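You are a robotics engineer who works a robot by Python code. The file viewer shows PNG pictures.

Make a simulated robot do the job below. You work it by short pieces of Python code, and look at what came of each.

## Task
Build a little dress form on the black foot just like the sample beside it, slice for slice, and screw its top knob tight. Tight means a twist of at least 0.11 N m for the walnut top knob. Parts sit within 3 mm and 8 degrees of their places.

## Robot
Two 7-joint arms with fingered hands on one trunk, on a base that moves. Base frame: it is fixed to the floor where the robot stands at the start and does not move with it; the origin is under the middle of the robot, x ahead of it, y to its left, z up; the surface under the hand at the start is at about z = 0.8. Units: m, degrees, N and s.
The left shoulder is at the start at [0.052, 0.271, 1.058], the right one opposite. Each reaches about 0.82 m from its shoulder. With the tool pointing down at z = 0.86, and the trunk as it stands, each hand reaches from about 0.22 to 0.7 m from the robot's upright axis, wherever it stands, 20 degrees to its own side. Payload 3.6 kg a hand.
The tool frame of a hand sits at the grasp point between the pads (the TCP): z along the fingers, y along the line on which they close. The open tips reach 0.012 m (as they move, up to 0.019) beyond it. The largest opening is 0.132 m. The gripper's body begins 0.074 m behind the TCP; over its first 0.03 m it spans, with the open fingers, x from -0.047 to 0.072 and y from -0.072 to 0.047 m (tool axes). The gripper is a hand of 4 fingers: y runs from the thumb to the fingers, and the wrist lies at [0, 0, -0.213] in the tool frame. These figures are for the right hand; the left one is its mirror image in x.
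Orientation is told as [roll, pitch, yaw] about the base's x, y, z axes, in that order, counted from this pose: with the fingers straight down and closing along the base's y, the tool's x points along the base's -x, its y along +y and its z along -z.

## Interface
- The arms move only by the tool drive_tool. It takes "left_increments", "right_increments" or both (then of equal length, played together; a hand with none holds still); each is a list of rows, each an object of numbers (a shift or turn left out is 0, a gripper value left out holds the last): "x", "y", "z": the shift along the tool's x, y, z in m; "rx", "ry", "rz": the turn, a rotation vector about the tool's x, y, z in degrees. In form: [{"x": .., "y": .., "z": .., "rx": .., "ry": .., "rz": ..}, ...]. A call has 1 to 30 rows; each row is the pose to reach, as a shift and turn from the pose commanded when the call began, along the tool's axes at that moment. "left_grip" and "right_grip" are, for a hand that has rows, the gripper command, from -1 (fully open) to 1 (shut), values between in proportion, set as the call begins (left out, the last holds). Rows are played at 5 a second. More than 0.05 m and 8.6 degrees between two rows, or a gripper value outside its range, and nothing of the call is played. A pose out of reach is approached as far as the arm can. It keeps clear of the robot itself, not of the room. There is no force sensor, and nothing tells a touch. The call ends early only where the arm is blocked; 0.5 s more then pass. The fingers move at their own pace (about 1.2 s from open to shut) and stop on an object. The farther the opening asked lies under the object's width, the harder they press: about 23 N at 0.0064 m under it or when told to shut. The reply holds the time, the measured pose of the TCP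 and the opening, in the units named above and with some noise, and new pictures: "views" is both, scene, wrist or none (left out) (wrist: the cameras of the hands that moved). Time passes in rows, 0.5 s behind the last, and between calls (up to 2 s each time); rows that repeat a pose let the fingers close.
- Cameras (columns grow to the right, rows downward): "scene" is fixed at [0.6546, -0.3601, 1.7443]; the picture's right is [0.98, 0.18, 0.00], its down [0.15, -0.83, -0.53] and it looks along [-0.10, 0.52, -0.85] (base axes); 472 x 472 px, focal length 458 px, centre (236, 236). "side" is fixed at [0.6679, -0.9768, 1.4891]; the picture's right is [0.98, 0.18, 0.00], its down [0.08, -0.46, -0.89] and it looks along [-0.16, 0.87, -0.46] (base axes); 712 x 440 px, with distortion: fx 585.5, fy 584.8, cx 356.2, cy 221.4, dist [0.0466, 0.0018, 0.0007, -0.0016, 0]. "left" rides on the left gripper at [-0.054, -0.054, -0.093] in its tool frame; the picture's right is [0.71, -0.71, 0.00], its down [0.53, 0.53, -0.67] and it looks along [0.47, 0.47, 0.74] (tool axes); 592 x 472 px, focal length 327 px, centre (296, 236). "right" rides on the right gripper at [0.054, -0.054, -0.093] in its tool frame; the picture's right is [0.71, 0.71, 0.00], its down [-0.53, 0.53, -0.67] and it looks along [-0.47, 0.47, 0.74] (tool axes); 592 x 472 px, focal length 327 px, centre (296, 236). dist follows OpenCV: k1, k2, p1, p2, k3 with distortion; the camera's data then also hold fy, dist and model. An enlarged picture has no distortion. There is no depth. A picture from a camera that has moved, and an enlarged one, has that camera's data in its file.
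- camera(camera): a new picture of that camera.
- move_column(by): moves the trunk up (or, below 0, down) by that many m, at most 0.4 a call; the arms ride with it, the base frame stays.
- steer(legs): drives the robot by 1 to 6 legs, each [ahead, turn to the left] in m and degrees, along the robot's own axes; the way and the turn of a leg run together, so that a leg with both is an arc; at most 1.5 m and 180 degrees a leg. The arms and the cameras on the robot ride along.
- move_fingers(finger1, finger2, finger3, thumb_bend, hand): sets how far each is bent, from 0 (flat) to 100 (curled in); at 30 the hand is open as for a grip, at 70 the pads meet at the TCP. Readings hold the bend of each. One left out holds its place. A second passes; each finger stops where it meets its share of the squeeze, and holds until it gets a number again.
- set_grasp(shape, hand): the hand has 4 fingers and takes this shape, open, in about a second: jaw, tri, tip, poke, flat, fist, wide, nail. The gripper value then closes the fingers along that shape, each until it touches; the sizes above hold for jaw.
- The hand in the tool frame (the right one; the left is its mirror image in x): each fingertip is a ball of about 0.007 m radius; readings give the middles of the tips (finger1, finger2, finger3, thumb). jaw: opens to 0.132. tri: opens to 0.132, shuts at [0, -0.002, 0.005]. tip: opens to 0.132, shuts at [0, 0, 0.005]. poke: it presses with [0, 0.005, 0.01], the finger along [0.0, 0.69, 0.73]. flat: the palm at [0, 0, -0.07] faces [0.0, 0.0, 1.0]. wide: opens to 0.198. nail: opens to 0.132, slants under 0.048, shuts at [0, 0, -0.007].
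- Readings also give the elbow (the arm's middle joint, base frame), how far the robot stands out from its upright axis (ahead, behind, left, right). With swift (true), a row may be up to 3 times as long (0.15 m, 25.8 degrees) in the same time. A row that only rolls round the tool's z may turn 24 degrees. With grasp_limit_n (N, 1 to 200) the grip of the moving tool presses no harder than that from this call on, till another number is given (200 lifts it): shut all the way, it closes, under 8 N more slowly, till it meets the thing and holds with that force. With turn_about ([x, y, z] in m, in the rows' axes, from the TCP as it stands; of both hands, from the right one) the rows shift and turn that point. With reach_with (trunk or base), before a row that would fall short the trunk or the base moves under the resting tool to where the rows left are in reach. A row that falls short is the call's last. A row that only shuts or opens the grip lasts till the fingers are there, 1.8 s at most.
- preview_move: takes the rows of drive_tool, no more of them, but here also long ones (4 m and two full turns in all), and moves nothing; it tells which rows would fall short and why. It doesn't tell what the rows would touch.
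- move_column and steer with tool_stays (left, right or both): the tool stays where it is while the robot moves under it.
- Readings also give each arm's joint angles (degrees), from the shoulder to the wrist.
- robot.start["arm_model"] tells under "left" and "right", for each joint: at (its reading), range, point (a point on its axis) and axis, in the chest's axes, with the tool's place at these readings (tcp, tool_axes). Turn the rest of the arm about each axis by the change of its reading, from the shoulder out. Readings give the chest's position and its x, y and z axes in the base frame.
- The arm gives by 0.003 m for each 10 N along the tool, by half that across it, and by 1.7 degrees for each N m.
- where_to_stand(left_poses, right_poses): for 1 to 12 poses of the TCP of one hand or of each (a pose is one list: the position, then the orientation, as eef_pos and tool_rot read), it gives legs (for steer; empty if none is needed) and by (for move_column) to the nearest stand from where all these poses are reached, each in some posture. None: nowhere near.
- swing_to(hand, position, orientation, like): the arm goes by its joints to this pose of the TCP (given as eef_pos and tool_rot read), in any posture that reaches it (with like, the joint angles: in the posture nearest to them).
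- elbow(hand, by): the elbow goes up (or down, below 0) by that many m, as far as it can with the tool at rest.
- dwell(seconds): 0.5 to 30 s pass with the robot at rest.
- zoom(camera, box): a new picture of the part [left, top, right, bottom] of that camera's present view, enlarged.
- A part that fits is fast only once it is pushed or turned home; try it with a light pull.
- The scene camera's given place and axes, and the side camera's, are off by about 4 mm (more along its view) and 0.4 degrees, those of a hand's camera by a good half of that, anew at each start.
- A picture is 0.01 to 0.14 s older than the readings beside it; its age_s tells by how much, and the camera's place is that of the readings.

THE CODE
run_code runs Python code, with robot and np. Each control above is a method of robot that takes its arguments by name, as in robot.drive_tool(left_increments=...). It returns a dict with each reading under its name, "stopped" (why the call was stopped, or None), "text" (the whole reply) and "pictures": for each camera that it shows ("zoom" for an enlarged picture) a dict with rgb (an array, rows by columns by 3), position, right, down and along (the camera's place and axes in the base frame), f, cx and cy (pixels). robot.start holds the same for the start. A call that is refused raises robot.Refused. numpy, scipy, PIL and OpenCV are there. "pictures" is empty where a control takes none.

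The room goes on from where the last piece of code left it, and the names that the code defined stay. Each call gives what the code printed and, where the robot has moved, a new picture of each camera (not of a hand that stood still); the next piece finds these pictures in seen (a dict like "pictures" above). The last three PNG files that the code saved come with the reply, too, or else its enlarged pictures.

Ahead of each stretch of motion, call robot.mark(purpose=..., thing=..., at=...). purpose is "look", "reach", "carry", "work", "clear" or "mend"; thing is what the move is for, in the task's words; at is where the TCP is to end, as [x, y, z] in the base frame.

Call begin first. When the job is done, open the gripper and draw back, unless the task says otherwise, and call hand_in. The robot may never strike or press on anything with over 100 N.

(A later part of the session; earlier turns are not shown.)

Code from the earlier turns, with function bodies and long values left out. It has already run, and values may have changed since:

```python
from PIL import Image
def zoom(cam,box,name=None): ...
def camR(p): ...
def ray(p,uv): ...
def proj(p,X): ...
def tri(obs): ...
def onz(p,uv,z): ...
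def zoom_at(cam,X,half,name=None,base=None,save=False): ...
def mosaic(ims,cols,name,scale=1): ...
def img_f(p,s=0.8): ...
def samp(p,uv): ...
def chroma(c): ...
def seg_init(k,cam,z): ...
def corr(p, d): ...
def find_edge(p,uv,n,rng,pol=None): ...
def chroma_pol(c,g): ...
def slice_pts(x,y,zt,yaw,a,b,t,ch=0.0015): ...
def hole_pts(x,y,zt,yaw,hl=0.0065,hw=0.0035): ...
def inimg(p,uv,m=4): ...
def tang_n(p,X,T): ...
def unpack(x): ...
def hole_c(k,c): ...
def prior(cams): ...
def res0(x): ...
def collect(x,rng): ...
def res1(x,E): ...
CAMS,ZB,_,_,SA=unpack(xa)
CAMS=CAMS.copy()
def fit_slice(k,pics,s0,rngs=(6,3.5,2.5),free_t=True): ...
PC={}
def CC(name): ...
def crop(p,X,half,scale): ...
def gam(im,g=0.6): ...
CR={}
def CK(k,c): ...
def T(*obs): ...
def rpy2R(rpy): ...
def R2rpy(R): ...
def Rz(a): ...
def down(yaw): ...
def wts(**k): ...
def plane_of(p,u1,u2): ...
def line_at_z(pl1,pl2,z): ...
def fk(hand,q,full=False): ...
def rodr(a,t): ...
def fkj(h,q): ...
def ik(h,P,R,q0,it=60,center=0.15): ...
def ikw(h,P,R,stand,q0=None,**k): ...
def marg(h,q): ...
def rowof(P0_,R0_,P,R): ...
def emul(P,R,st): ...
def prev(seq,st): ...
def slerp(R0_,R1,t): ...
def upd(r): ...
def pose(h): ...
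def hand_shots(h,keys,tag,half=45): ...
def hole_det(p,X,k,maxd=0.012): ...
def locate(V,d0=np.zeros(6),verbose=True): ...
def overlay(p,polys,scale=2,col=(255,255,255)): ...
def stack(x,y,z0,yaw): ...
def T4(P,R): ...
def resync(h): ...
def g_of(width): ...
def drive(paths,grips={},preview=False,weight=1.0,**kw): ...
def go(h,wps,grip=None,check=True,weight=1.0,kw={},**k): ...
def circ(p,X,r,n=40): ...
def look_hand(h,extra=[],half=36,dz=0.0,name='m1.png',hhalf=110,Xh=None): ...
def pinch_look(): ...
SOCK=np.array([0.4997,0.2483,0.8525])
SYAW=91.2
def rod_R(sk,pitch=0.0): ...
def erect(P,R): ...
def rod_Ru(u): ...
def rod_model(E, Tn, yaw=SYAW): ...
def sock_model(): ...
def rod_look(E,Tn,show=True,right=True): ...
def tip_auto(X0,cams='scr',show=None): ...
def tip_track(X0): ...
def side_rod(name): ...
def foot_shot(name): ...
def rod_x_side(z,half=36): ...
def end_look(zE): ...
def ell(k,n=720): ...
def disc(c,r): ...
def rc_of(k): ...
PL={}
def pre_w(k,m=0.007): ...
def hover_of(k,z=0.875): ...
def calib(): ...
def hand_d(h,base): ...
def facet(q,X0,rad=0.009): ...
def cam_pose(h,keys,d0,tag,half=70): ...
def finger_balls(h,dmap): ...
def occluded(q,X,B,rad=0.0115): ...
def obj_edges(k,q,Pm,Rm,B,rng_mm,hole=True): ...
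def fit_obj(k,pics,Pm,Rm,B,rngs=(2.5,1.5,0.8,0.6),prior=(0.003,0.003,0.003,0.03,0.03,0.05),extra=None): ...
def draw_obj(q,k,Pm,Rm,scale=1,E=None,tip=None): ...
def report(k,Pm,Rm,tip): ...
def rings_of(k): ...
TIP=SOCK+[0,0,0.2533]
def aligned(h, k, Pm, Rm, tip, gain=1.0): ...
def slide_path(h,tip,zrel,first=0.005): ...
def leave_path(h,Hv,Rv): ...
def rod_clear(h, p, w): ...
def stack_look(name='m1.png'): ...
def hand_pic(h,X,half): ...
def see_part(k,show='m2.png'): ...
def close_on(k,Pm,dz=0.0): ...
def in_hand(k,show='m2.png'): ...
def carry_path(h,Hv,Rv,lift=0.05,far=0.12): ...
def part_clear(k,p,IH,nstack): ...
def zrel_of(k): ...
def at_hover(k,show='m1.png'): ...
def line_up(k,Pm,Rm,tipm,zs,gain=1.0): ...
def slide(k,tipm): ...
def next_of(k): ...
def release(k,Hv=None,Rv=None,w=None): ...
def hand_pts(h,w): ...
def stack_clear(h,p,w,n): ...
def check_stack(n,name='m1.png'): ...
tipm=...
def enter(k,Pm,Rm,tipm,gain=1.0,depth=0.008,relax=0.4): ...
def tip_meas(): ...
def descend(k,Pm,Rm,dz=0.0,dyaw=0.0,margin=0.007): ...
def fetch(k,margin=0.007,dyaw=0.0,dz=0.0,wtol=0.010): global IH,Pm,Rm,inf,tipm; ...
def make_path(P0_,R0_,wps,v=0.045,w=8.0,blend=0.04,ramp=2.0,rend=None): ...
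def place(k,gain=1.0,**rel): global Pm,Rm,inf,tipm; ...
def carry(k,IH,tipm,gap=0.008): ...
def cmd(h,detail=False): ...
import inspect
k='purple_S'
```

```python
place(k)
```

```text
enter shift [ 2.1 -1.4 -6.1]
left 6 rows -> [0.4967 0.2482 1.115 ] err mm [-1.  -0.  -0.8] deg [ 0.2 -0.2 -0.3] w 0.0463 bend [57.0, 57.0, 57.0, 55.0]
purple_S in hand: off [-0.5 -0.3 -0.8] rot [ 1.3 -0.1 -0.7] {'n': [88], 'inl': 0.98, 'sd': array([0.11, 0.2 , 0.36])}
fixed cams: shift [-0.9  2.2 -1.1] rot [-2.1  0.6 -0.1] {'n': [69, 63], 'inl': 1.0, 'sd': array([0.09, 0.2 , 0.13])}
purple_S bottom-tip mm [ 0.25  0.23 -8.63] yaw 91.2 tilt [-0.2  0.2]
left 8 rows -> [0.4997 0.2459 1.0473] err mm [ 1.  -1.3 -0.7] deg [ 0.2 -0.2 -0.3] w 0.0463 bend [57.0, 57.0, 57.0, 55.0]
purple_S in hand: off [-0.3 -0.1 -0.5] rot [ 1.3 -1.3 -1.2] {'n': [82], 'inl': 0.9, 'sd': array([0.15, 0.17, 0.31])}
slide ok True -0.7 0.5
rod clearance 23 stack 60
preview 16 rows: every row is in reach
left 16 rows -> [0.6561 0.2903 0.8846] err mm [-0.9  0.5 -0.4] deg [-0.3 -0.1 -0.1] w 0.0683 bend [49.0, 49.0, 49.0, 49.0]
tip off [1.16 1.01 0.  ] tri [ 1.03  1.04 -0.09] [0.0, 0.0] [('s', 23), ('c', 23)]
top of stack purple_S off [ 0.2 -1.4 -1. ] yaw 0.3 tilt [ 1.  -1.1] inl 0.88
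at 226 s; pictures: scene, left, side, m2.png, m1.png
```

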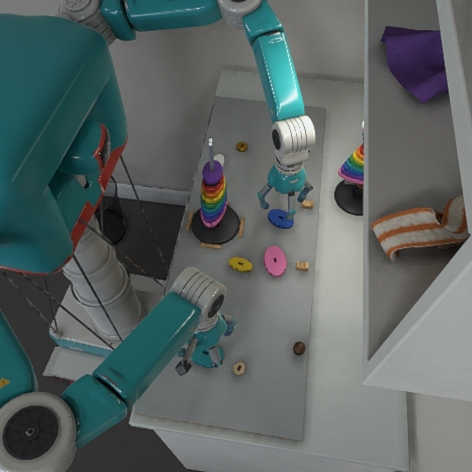

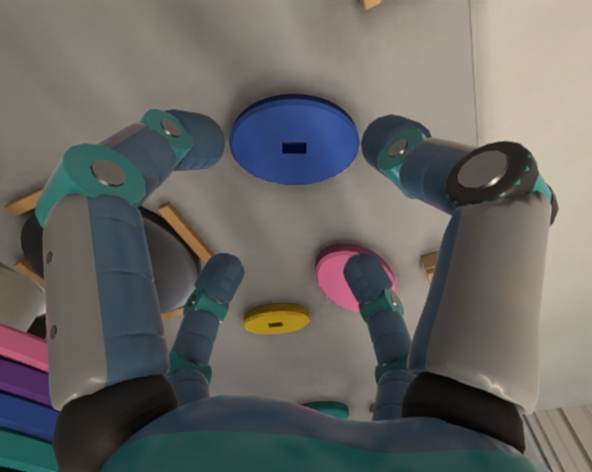

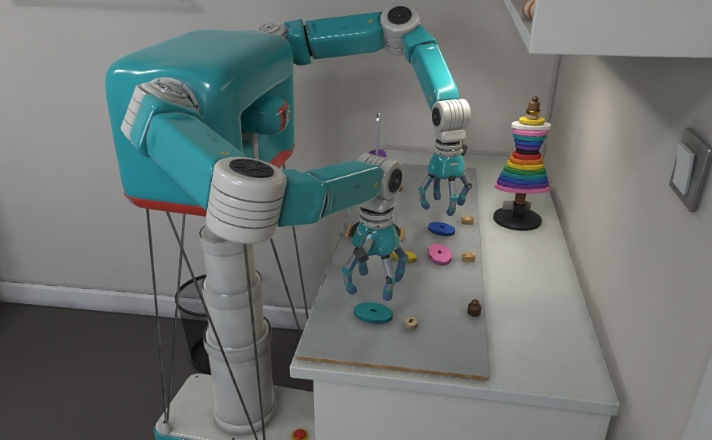

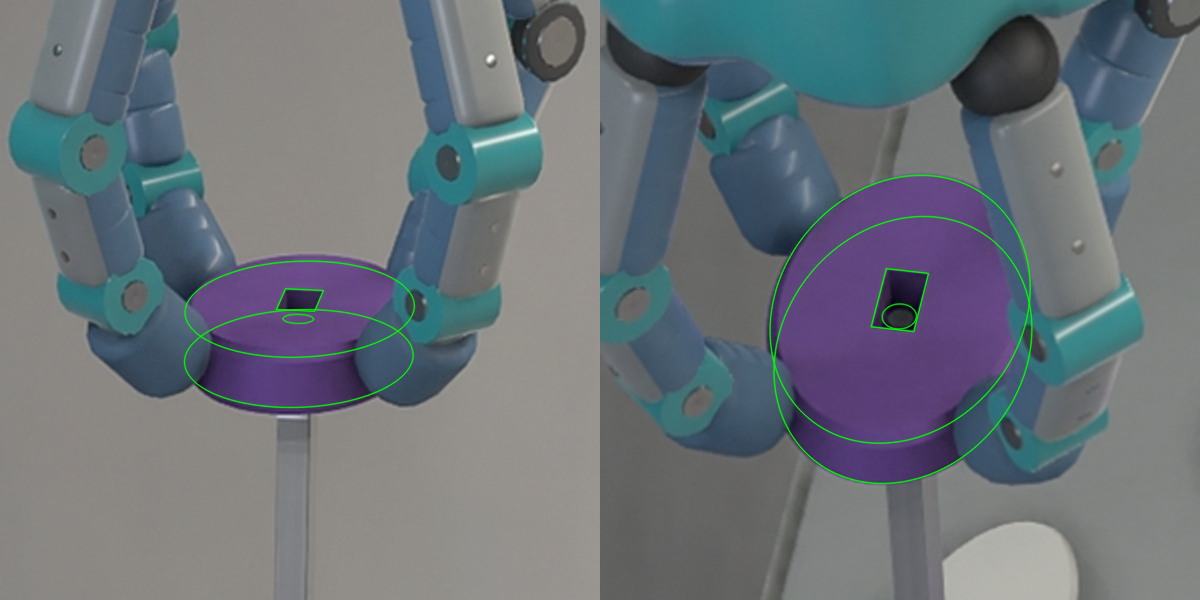

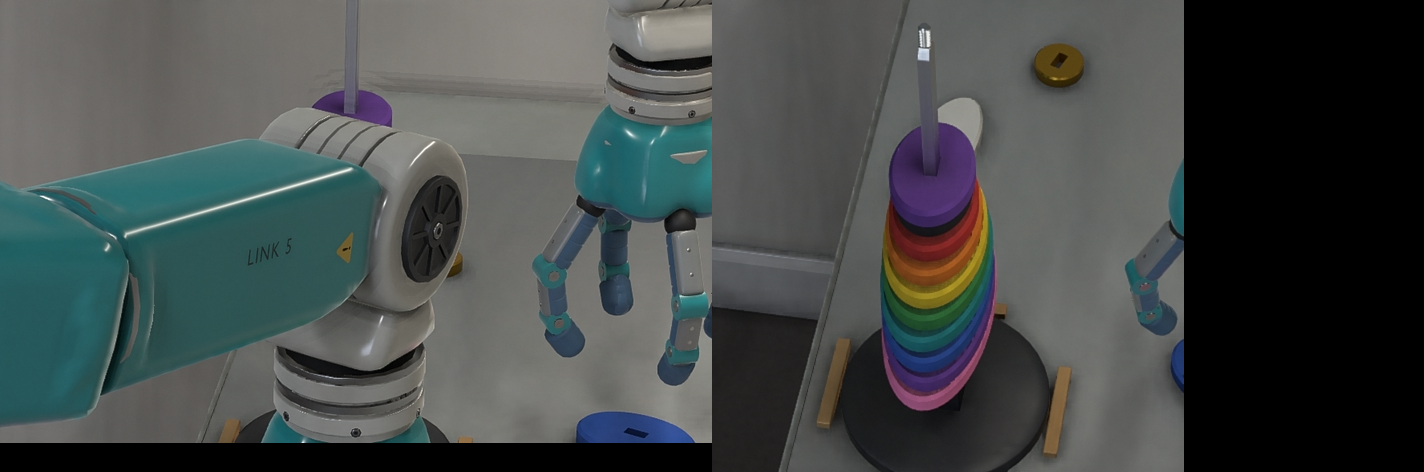

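```python
k='blue_S';fetch(k,margin=0.006)
```

```text
blue_S seen-map [-1.5 -1.7 -0.9] yaw diff -0.2 {'n': [107], 'inl': 1.0, 'sd': array([0.08, 0.11, 0.24])} True
tip off [1.16 0.99 0.  ] tri [ 1.04  1.02 -0.08] [0.0, 0.0] [('s', 23), ('c', 23)]
left 6 rows -> [0.6538 0.2884 0.8235] err mm [-0.6  1.2  2.1] deg [-0.3 -0.  -0.1] w 0.0671 bend [50.0, 50.0, 50.0, 50.0]
blue_S seen-map [-2.4 -0.6  1. ] yaw diff -0.1 {'n': [126], 'inl': 1.0, 'sd': array([0.09, 0.11, 0.19])} False
tcp-top [ 0.4 -0.   1.6]
left 1 rows -> [0.6537 0.2884 0.8232] err mm [-0.5  0.9  1.2] deg [-0.3 -0.  -0.1] w 0.0521 bend [54.0, 54.0, 54.0, 54.0]
blue_S in hand: off [-1.9 -1.8 -0.4] rot [ 1.   0.3 -1. ] {'n': [96], 'inl': 0.93, 'sd': array([0.2 , 0.18, 0.26])}
width 0.0521 0.0546
tip off [1.16 0.99 0.  ] tri [ 1.04  1.02 -0.08] [0.0, 0.0] [('s', 23), ('c', 23)]
part clearance 23 hand 46 stack 45
preview 15 rows: every row is in reach
left 15 rows -> [0.5015 0.2459 1.1301] err mm [ 1.  -1.5 -0.5] deg [ 0.   0.  -0.2] w 0.0518 bend [55.0, 55.0, 55.0, 55.0]
blue_S in hand: off [-2.   1.1  1.2] rot [ 0.5 -0.8 -1.3] {'n': [98], 'inl': 0.98, 'sd': array([0.17, 0.17, 0.24])}
fixed cams: shift [-0.1 -1.1  0.8] rot [-0.9  0.8 -0. ] {'n': [75, 73], 'inl': 0.97, 'sd': array([0.09, 0.2 , 0.13])}
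blue_S bottom-tip mm [ 1.38 -2.66  9.75] yaw 90.7 tilt [0.  0.4]
at 232 s; pictures: scene, left, side, m2.png, m1.png
```

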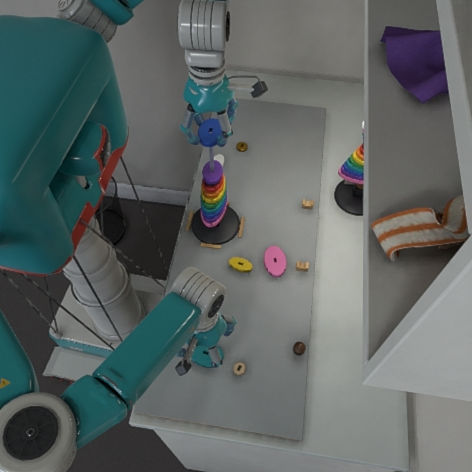

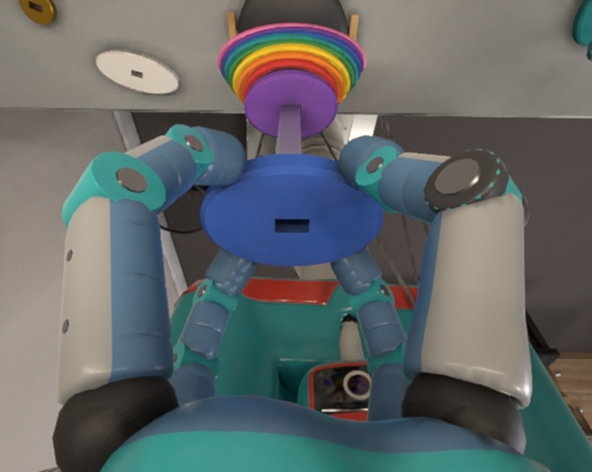

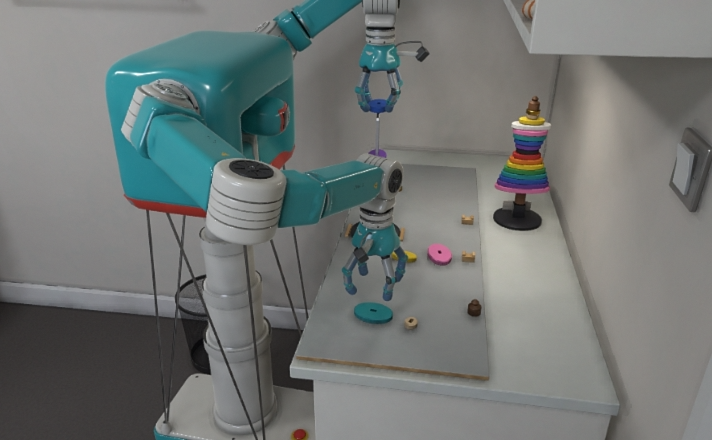

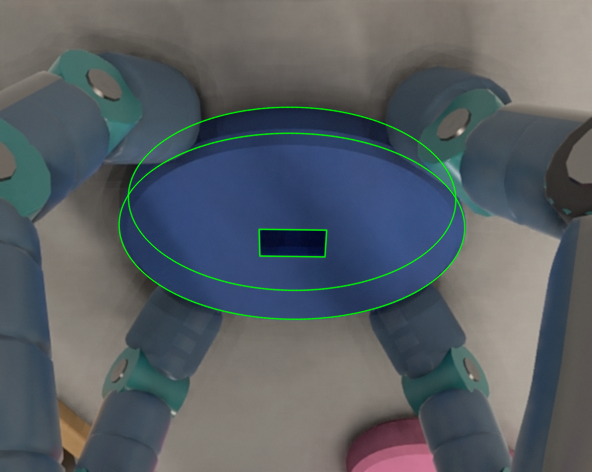

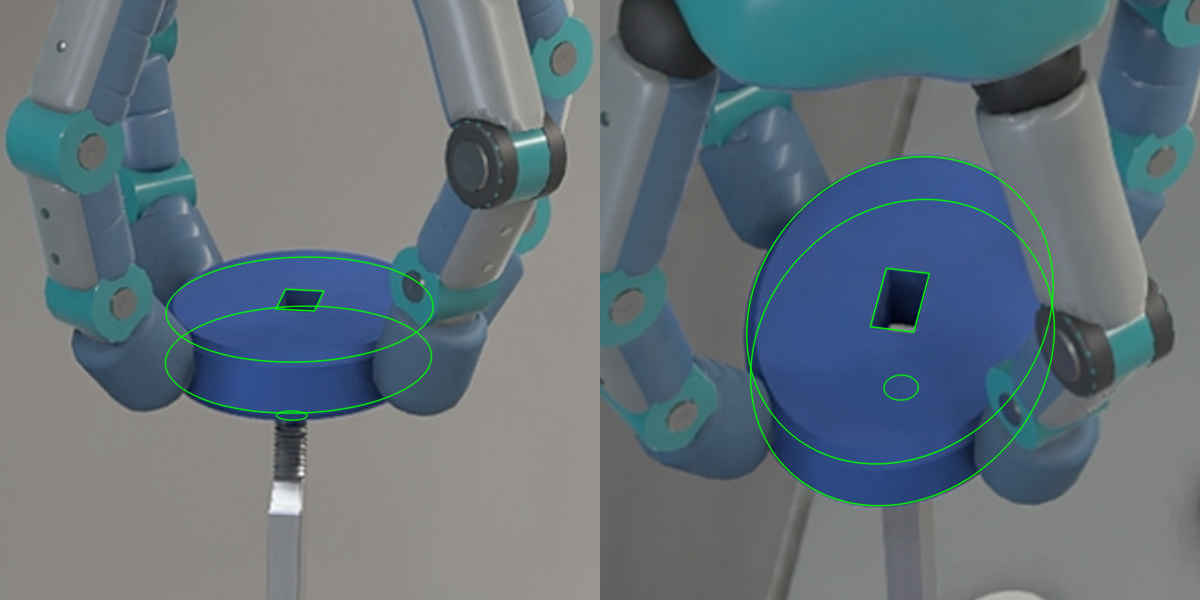

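```python
def leave_path(h,Hv,Rv):
    P,R=cmd(h);d=Hv-P;dh=np.r_[d[:2],0];L=np.linalg.norm(dh);u=dh/L
    top=np.r_[P[:2],1.150]
    if Hv[2]>1.05: return [(P,R)]*2+make_path(P,R,[(top,R),(Hv,Rv)],blend=0.025)
    w2=top+u*min(0.11,0.75*L)-[0,0,0.012]
    w3=Hv+[0,0,0.05]
    return [(P,R)]*2+make_path(P,R,[(top,R),(w2,slerp(R,Rv,0.3)),(w3,Rv),(Hv,Rv)],blend=0.025)
Hw,Rw=hover_of('white',1.14);Hw[1]+=0.025
place(k,Hv=Hw,Rv=Rw,w=pre_w('white'))
```

```text
enter shift [-1.1  2.5 -9.7]
left 7 rows -> [0.4998 0.2491 1.1134] err mm [ 0.  -0.   0.9] deg [-0.  -0.2  0. ] w 0.0518 bend [55.0, 55.0, 55.0, 55.0]
blue_S in hand: off [-2.2  0.9  1.2] rot [ 0.2 -0.5 -1.4] {'n': [97], 'inl': 0.96, 'sd': array([0.16, 0.2 , 0.23])}
fixed cams: shift [-0.3 -0.4 -1.2] rot [-0.8  0.7 -0. ] {'n': [75, 69], 'inl': 0.99, 'sd': array([0.09, 0.19, 0.12])}
blue_S bottom-tip mm [-0.7   1.04 -8.96] yaw 91.2 tilt [0.3 0.4]
left 8 rows -> [0.4977 0.2493 1.0469] err mm [-1.   1.2 -1.1] deg [-0.1 -0.1  0.1] w 0.0518 bend [55.0, 55.0, 55.0, 55.0]
blue_S in hand: off [-1.9  1.   1.2] rot [ 0.1 -0.5 -1.2] {'n': [89], 'inl': 0.91, 'sd': array([0.16, 0.13, 0.23])}
slide ok True -1.1 -1.2
rod clearance 26 stack 88
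preview 13 rows: every row is in reach
left 13 rows -> [0.4598 0.4506 1.1405] err mm [-2.7  0.9  0.5] deg [ 0.3 -0.2  0.1] w 0.0701 bend [49.0, 49.0, 49.0, 49.0]
tip off [-1.05  0.92  0.  ] tri [-1.04  0.92 -0.05] [0.0, 0.0] [('s', 26), ('c', 22)]
top of stack blue_S off [ 0.4 -0.1 -1.2] yaw 1.2 tilt [ 0.8 -0.1] inl 0.94
at 240 s; pictures: scene, left, side, m2.png, m1.png
```

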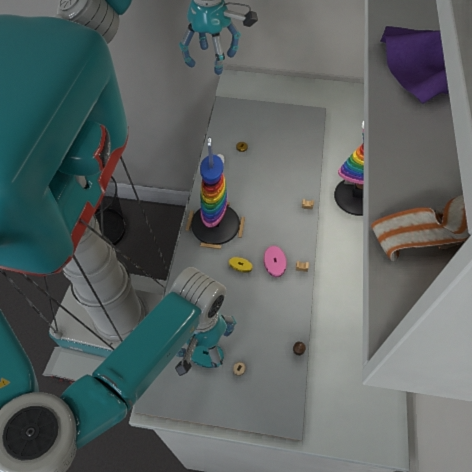

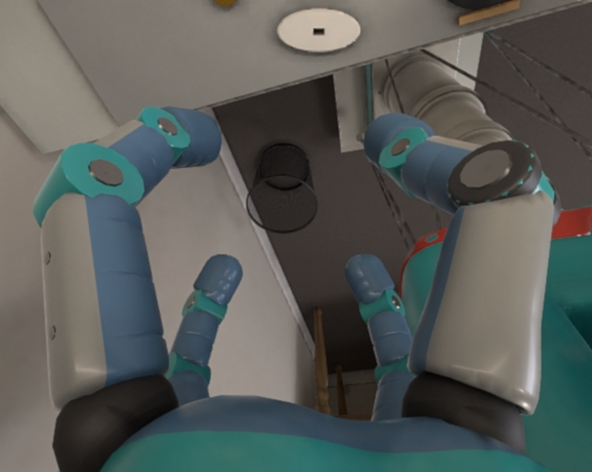

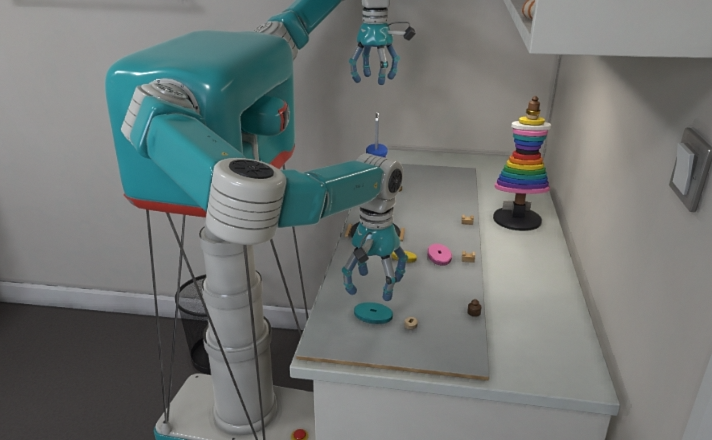

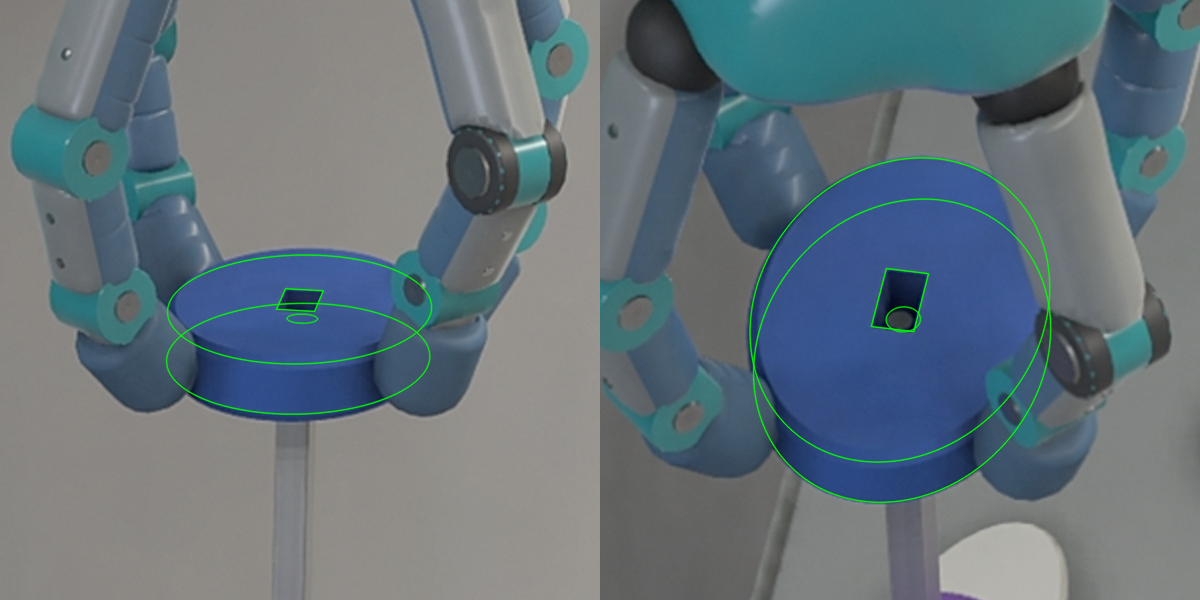

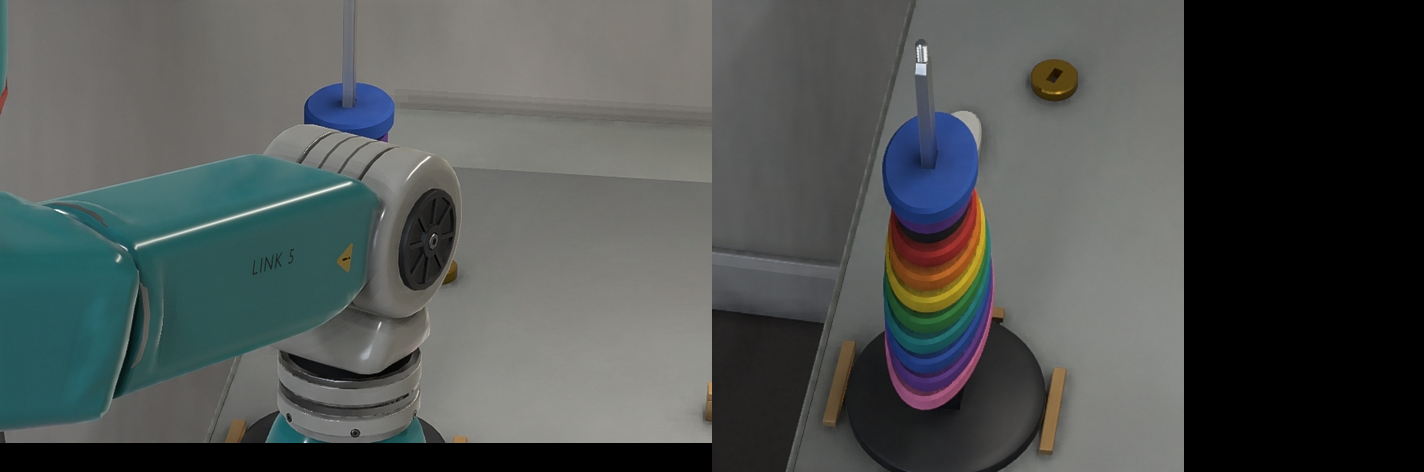

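```python
X=np.array([0.69,0.166,0.812])
q=corr(zoom_at('scene',X,40),CAMS[0]);q2=corr(zoom_at('side',X,40),CAMS[1])
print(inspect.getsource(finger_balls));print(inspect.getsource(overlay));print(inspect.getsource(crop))
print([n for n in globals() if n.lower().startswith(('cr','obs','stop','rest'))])
mosaic([q['rgb'],q2['rgb']],2,'m1.png')
CR['cp']=q;CR['sp']=q2
```

```text
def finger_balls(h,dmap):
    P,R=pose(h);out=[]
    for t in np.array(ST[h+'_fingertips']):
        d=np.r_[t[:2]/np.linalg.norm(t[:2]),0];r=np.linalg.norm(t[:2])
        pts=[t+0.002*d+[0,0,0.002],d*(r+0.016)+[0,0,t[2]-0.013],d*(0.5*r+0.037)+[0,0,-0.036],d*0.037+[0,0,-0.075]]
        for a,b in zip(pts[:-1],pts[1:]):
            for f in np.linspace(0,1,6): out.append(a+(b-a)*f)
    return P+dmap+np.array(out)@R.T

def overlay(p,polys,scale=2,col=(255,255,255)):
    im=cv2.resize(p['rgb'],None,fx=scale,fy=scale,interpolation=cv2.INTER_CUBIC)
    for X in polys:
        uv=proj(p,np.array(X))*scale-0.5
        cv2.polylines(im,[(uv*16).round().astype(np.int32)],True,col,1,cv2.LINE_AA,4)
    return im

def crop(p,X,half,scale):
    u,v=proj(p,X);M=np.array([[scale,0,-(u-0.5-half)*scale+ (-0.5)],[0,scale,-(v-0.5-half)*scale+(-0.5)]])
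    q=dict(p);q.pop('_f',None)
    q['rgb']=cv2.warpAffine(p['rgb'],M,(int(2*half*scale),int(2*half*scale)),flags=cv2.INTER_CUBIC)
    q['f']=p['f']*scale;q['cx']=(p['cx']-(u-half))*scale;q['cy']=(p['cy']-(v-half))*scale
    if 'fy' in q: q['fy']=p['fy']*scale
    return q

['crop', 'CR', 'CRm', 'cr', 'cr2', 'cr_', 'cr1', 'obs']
at 240 s; pictures: m1.png
```

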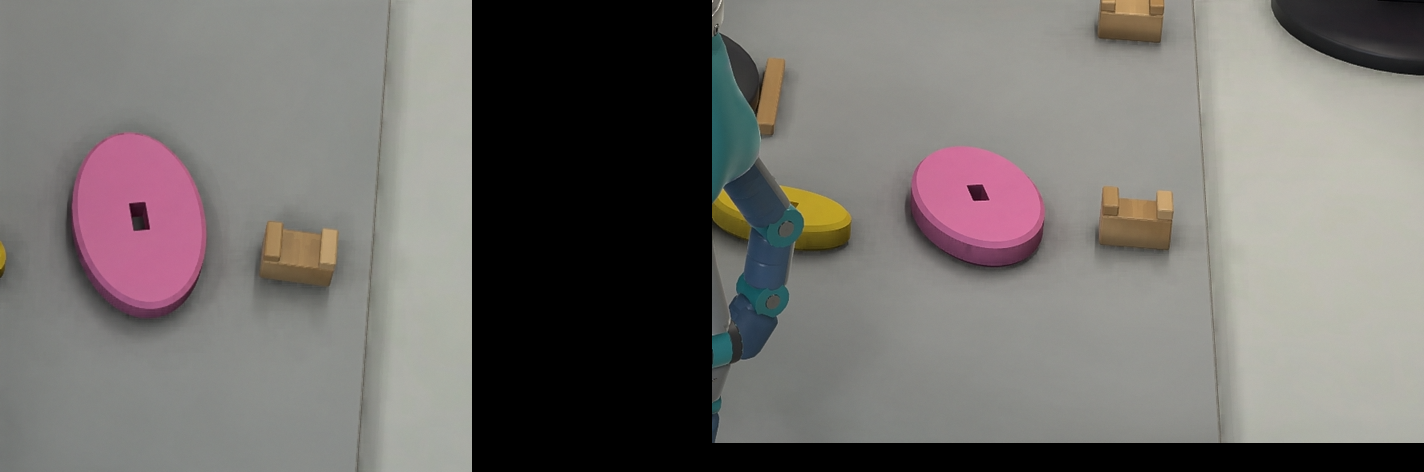

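```python
A,e=tri([(q,(268,223.5)),(q2,(391.5,187.5))]);Bq,e2=tri([(q,(263,252)),(q2,(390,202))]);print(A,e,Bq,e2)
print('base corner',onz(q,(262,276),ZB),onz(q2,(389,246),ZB))
k2='pink_S';c=PC[k2][:2];a,b=PC[k2][4:6];th=np.linspace(0,2*np.pi,720);E=(Rz(np.degrees(PC[k2][3]))[:2,:2]@np.array([a*np.cos(th),b*np.sin(th)])).T
rest=np.array([[x,y,z] for x in np.linspace(Bq[0],Bq[0]+0.028,8) for y in np.linspace(Bq[1],A[1],6) for z in np.linspace(ZB,Bq[2],6)])
for dy in (0,-4,-6,-8,-10):
    for m in (0.007,0.005):
        yaw=PL[k2]['yaw']+dy;r=PL[k2]['rc']+m;out=[];cl=[]
        for j in range(4):
            d=np.r_[np.cos(np.radians(yaw+90*j)),np.sin(np.radians(yaw+90*j)),0];t=np.r_[c,0.8202-0.005]+d*r
            cl.append(np.linalg.norm(E+c-t[:2],axis=1).min()-0.0072)
            pts=[t+0.002*d-[0,0,0.002],np.r_[c,0.8202]+d*(r+0.016)+[0,0,0.008],np.r_[c,0.8202]+d*(0.5*r+0.037)+[0,0,0.036]]
            pp=np.array([p0+(p1-p0)*f for p0,p1 in zip(pts[:-1],pts[1:]) for f in np.linspace(0,1,8)])
            out.append(np.linalg.norm(pp[:,None]-rest[None],axis=2).min()-0.010)
        print(dy,m,'rest',round(min(out)*1000,1),'slice gaps',(np.array(cl)*1000).round(1))
```

```text
[0.707  0.1694 0.8258] [0.0, 0.0] [0.7065 0.1559 0.8268] [0.1, 0.1]
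base corner [0.7082 0.1563 0.8069] [0.7079 0.1551 0.8069]
0 0.007 rest 3.8 slice gaps [6.6 6.6 6.6 6.6]
0 0.005 rest 3.9 slice gaps [4.7 4.7 4.7 4.7]
-4 0.007 rest 7.3 slice gaps [5.7 7.4 5.7 7.4]
-4 0.005 rest 7.2 slice gaps [3.8 5.5 3.8 5.5]
-6 0.007 rest 8.9 slice gaps [5.2 7.9 5.2 7.9]
-6 0.005 rest 8.8 slice gaps [3.3 5.9 3.3 5.9]
-8 0.007 rest 10.5 slice gaps [4.7 8.3 4.7 8.3]
-8 0.005 rest 10.5 slice gaps [2.8 6.3 2.8 6.3]
-10 0.007 rest 12.2 slice gaps [4.3 8.7 4.2 8.6]
-10 0.005 rest 12.1 slice gaps [2.3 6.7 2.3 6.7]
at 240 s; pictures: none, as the robot has not moved
```

```python
PL['pink_S']['yaw']-=5;PL['pink_S']['py']-=5
k='teal_S';fetch(k)
```

```text
teal_S seen-map [-1.8 -0.  -1.7] yaw diff -0.4 {'n': [108], 'inl': 1.0, 'sd': array([0.09, 0.11, 0.3 ])} True
tip off [-1.06  0.94  0.  ] tri [-1.05  0.96 -0.06] [0.0, 0.0] [('s', 26), ('c', 23)]
right 6 rows -> [ 0.5426 -0.0753  0.8212] err mm [ 0.1 -0.6  0.3] deg [ 0.1  0.1 -0.1] w 0.0753 bend [47.0, 47.0, 48.0, 47.0]
teal_S seen-map [-1.7 -0.4 -1.5] yaw diff -0.7 {'n': [126], 'inl': 0.98, 'sd': array([0.08, 0.1 , 0.17])} True
tcp-top [-0.2 -0.4  1.7]
right 1 rows -> [ 0.5425 -0.075   0.8213] err mm [ 0.  -0.2  0.3] deg [ 0.1  0.1 -0.1] w 0.0572 bend [52.0, 51.0, 53.0, 53.0]
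teal_S in hand: off [-2.8  0.6 -0.3] rot [-1.1  0.2  0.8] {'n': [100], 'inl': 0.97, 'sd': array([0.17, 0.16, 0.23])}
width 0.0572 0.0622
tip off [-0.97  0.99  0.  ] tri [-1.05  1.02 -0.07] [0.1, 0.1] [('s', 24), ('c', 23)]
part clearance 23 hand 56 stack 82
preview 17 rows: every row is in reach
right 17 rows -> [0.4989 0.2463 1.1302] err mm [ 1.6 -0.8  0.6] deg [-0.2 -0.2  0. ] w 0.0572 bend [52.0, 52.0, 53.0, 53.0]
teal_S in hand: off [ 0.7  3.4 -0.2] rot [0.5 1.9 0.5] {'n': [95], 'inl': 0.95, 'sd': array([0.19, 0.14, 0.28])}
fixed cams: shift [-0.4  0.3 -1.3] rot [-1.3 -1.6 -0.1] {'n': [72, 48], 'inl': 0.96, 'sd': array([0.1 , 0.22, 0.13])}
teal_S bottom-tip mm [ 1.65 -0.2   7.28] yaw 90.7 tilt [0.2 1. ]
at 246 s; pictures: scene, right, side, m2.png, m1.png
```

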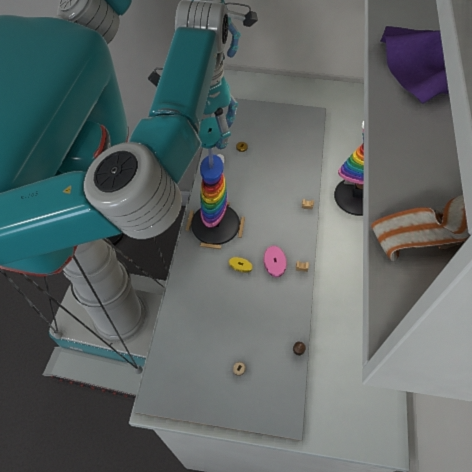

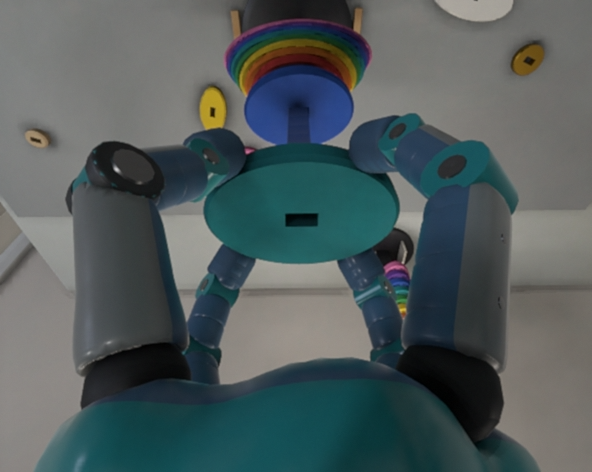

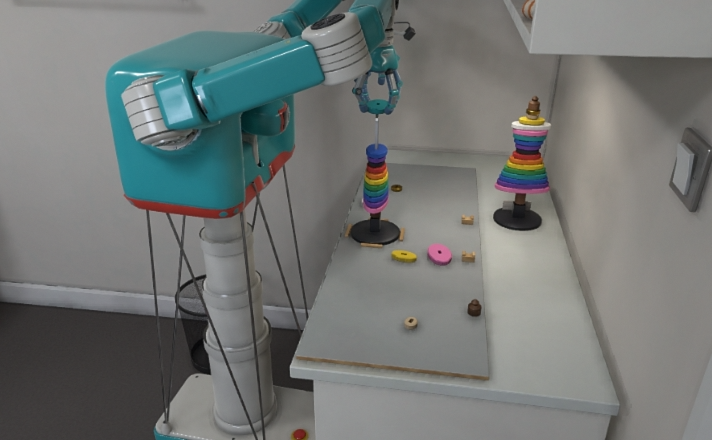

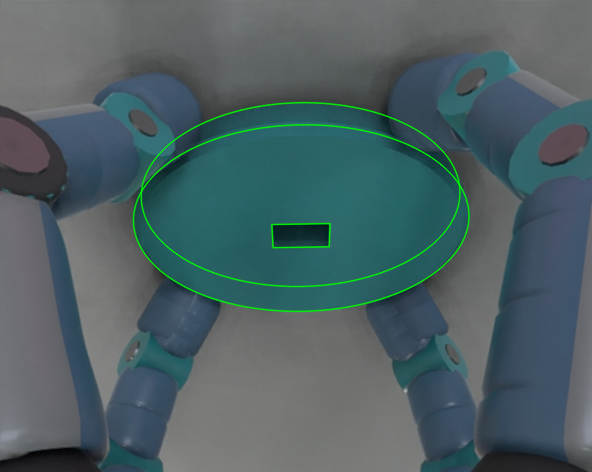

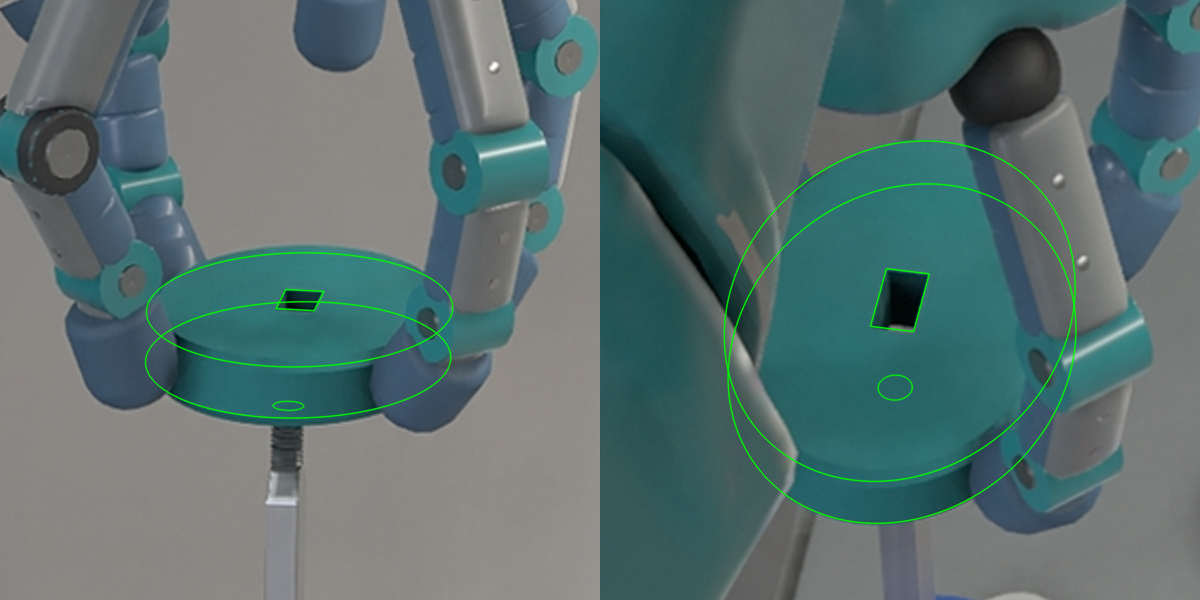

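```python
place(k)
```

```text
enter shift [-1.5 -0.  -7.3]
right 7 rows -> [0.4963 0.2474 1.1124] err mm [-0.1  0.7 -1.5] deg [-0.   0.1 -0.3] w 0.0573 bend [52.0, 52.0, 54.0, 53.0]
teal_S in hand: off [ 0.4  3.1 -0.3] rot [-0.3  1.7  0.4] {'n': [93], 'inl': 0.9, 'sd': array([0.17, 0.1 , 0.24])}
fixed cams: shift [-0.6 -0.2  0.5] rot [-0.8 -1.3 -0.1] {'n': [72, 44], 'inl': 1.0, 'sd': array([0.1 , 0.21, 0.13])}
teal_S bottom-tip mm [-1.43  0.19 -8.84] yaw 90.9 tilt [0.2 0.6]
right 8 rows -> [0.4971 0.2464 1.0469] err mm [-0.2  0.6  0.9] deg [-0.   0.1 -0.3] w 0.0573 bend [52.0, 52.0, 54.0, 53.0]
teal_S in hand: off [ 0.2  2.2 -0.2] rot [3.5 0.5 7. ] {'n': [90], 'inl': 0.93, 'sd': array([0.18, 0.18, 0.27])}
slide ok True 0.9 0.3
rod clearance 19 stack 46
preview 16 rows: every row is in reach
right 16 rows -> [0.6583 0.1683 0.8856] err mm [ 0.7 -0.3  0.6] deg [ 0.1  0.2 -0.2] w 0.0774 bend [47.0, 46.0, 47.0, 46.0]
tip not seen, keeping [-0.97  0.99  0.  ] [('s', 26)]
top of stack teal_S off [ 0.4 -4.5  3.2] yaw 3.9 tilt [-4.5  0.4] inl 0.91
at 254 s; pictures: scene, right, side, m2.png, m1.png
```

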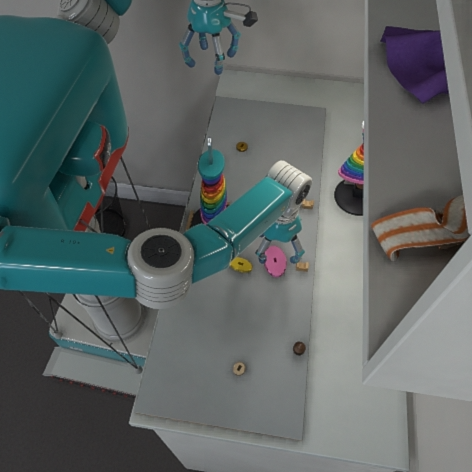

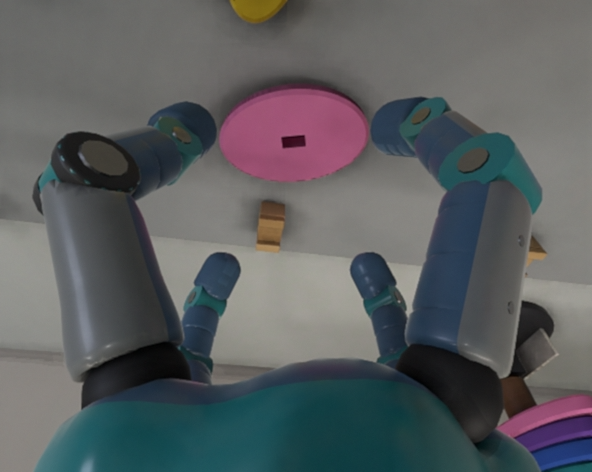

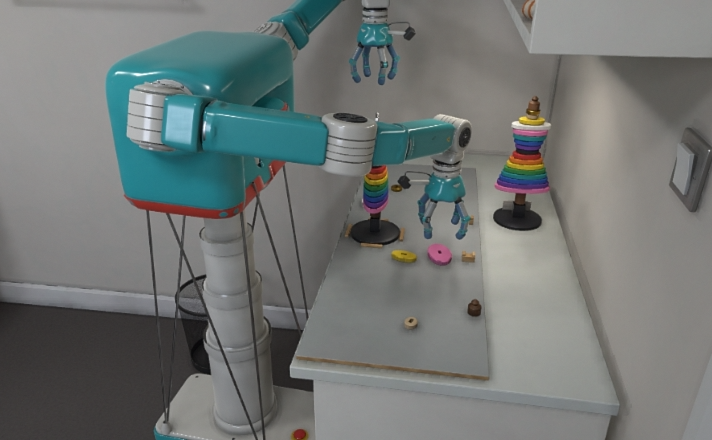

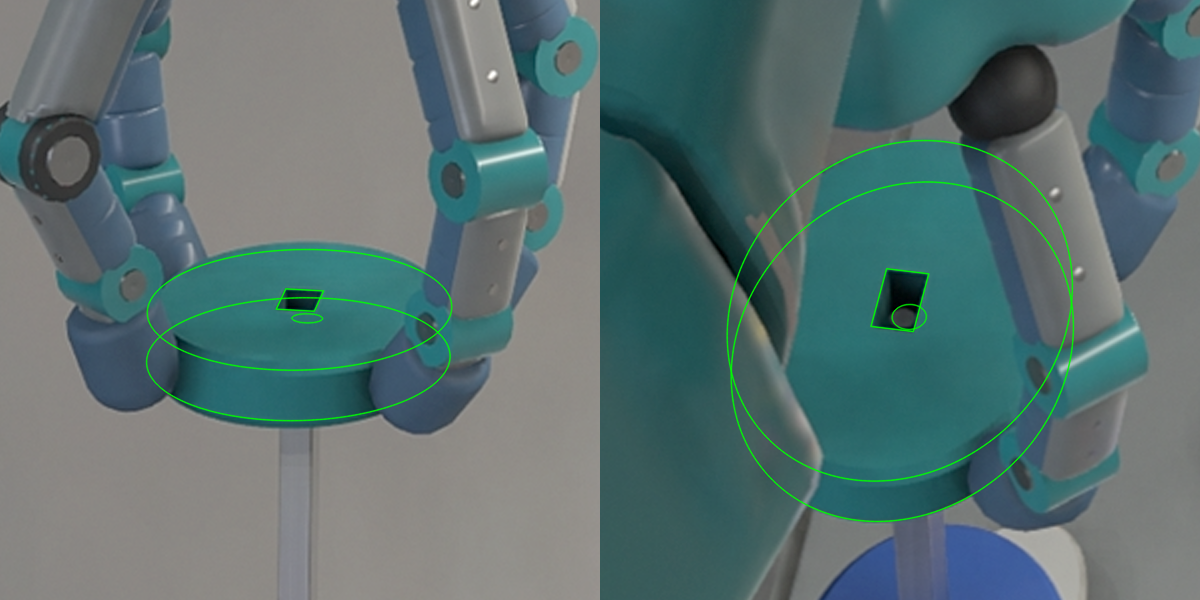

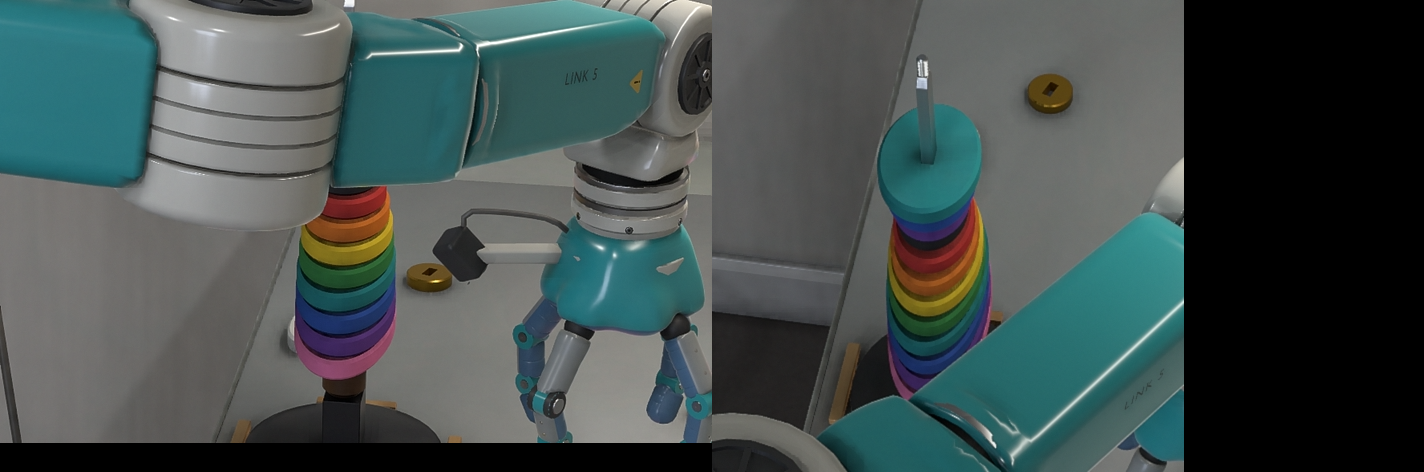

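```python
P0_=SOCK+[0,0,0.04+0.012*12]
qc=corr(zoom_at('scene',P0_+[0,0,0.02],42),CAMS[0]);qs=corr(zoom_at('side',TIP,36),CAMS[1])
zoom_at('scene',P0_,39,'c_h')
Pm_,Rm_,inf_=fit_obj('teal_S',[CC('c_h')],P0_+[-0.0007,0.0007,-0.001],Rz(SYAW),np.array([[0,0,9.]]),rngs=(2.0,1.2,0.7),prior=(0.001,0.001,0.004,0.05,0.05,0.08))
print(((Pm_-P0_)*1000).round(1),np.degrees(np.arctan2(Rm_[1,0],Rm_[0,0])),np.degrees(Rm_[:2,2]),inf_['inl'],inf_['sd'])
c1=crop(qc,P0_+[0,0,0.02],200,2.2)
mosaic([draw_obj(c1,'teal_S',P0_+[-0.0007,0.0007,-0.001],Rz(SYAW),tip=tipm),c1['rgb']],2,'m1.png')
Image.fromarray(qs['rgb']).save('m2.png')
```

```text
[-1.1  0.8 -2.2] 93.2181558147338 [-1.5324  0.0548] 0.96 [0.26 0.95 1.14]
at 254 s; pictures: m1.png, m2.png
```

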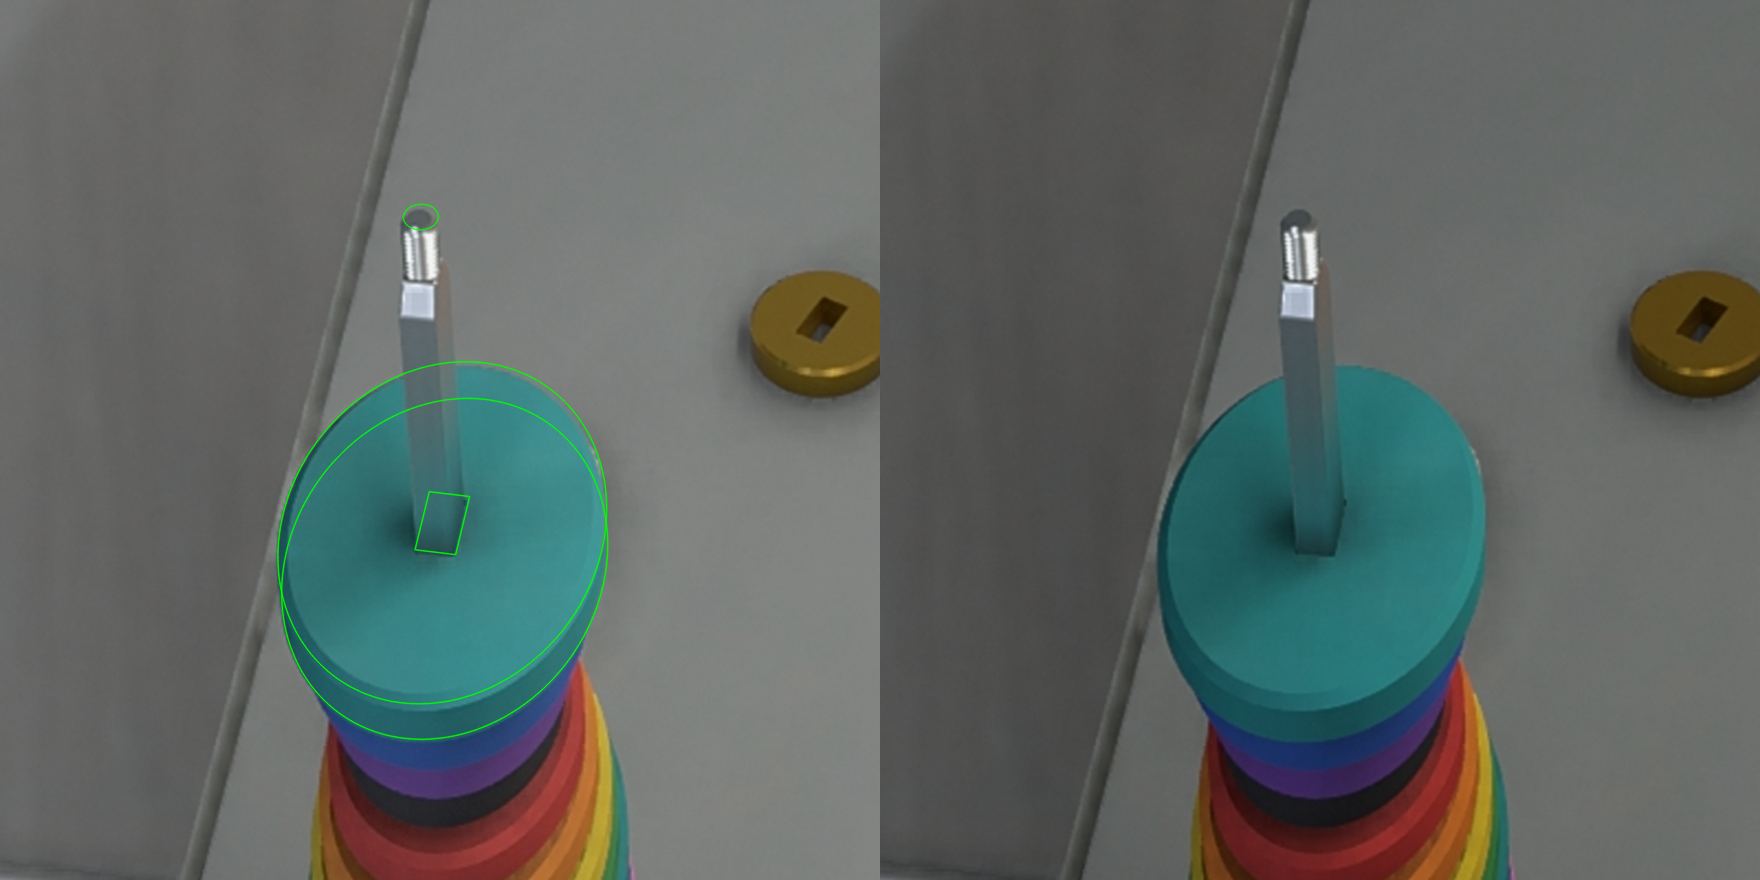

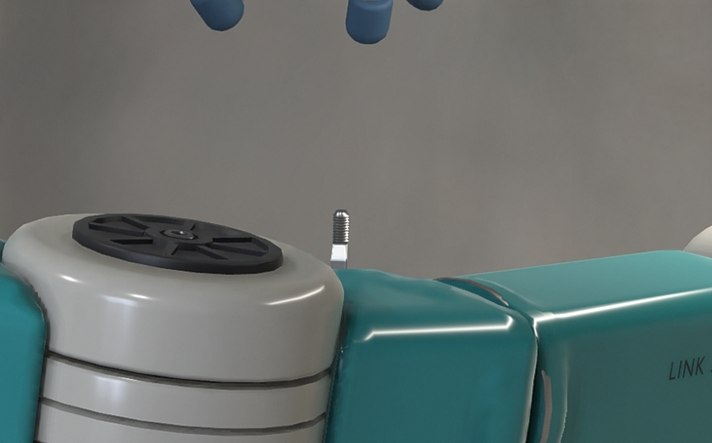

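```python
F0=TIP+Rz(SYAW)@[-0.0044,0,-0.0138]
q=CR['cT'];print(facet(q,F0));c=crop(q,F0,40,8);u,v=proj(q,F0);g=q['rgb'].astype(float).mean(2)
print(g[int(v)-14:int(v)+14,int(u)-14:int(u)+10].round().astype(int))
Image.fromarray(c['rgb']).save('m1.png')
```

```text
None
[[103 103 104  94  61  50  98 164 188 152 143 175 168 130 113 143 190 204 189 137 134 101  89  90]
 [103 102 103  98  85  68  64  84  99  95 110 144 143 112  97 108 124 109  96 102 122  96  89  91]
 [103 103 103 116 138 136 120 104  96  94  96 104 100  90  83  80  77  59  75 139 145 100  90  90]
 [103 102 101 114 166 202 193 178 169 159 149 143 141 139 137 129 120 112 117 154 154 103  88  90]
 [104 104  98 103 158 216 224 215 208 201 201 205 208 208 206 197 185 177 157 128 121  95  88  90]
 [103 103  97  98 155 212 223 217 209 203 205 211 215 214 215 214 212 205 181 114  94  90  91  92]
 [104 104  98 106 163 210 216 211 202 195 195 197 196 198 199 202 209 209 185 112  91  91  91  91]
 [104 103  96 114 178 207 209 206 198 191 191 190 191 191 194 195 205 207 186 114  91  92  91  91]
 [105 104  95 120 191 203 201 199 191 182 183 184 183 184 184 187 198 205 185 114  92  91  93  91]
 [105 102  94 125 199 202 196 195 187 180 180 178 179 178 178 181 192 201 187 114  92  92  91  92]
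 [105 102  92 128 202 201 194 194 186 180 181 181 180 179 179 180 193 202 188 114  91  92  91  92]
 [102 102  95 130 200 199 193 193 185 181 181 181 180 180 178 181 192 202 191 114  93  93  92  92]
 [104 102  96 130 194 194 191 191 184 179 180 179 178 179 179 181 191 203 189 114  93  91  92  92]
 [105 100  94 128 185 190 190 189 182 180 180 180 180 179 179 180 191 201 191 114  92  90  93  90]
 [103  98  91 128 181 188 189 187 182 181 182 180 179 180 180 180 192 201 190 114  88  91  91  92]
 [103  96  91 132 181 186 185 184 180 180 179 180 178 179 179 180 191 201 189 115  89  91  92  92]
 [102  96  95 138 179 182 181 181 178 178 180 179 179 180 178 182 192 201 190 115  88  92  92  92]
 [103  96 102 149 182 184 185 185 183 181 184 184 183 184 184 185 195 204 192 116  91  92  92  92]
 [102  98 108 152 170 172 176 177 178 178 180 184 185 188 189 190 198 209 197 118  92  92  92  91]
 [103 100 102 121 131 132 138 141 145 147 153 159 163 168 174 178 187 198 186 115  92  92  91  92]
 [105 100  89  89  92  95  99 103 104 108 113 119 121 127 132 137 146 156 150 102  91  92  93  93]
 [105  99  82  78  80  81  83  85  84  88  88  89  91  91  95  99 105 111 109  91  90  93  95  91]
 [104 100  84  78  77  78  79  79  80  81  82  81  81  79  82  83  84  87  87  84  90  93  94  92]
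 [104 101  88  78  79  79  81  80  82  81  81  82  80  78  80  80  79  81  82  83  88  92  93  93]
 [105 102  90  79  79  81  81  82  82  83  83  83  81  80  81  81  82  83  82  83  88  92  93  92]
 [104 101  91  80  79  80  81  82  82  82  84  83  81  81  81  81  83  83  82  83  87  91  93  92]
 [104 103  94  79  79  80  82  82  82  84  84  83  81  80  81  81  83  84  84  84  86  93  92  92]
 [105 104  94  82  78  79  81  81  83  84  84  85  82  81  81  81  82  84  84  83  87  94  93  93]]
at 254 s; pictures: m1.png
```

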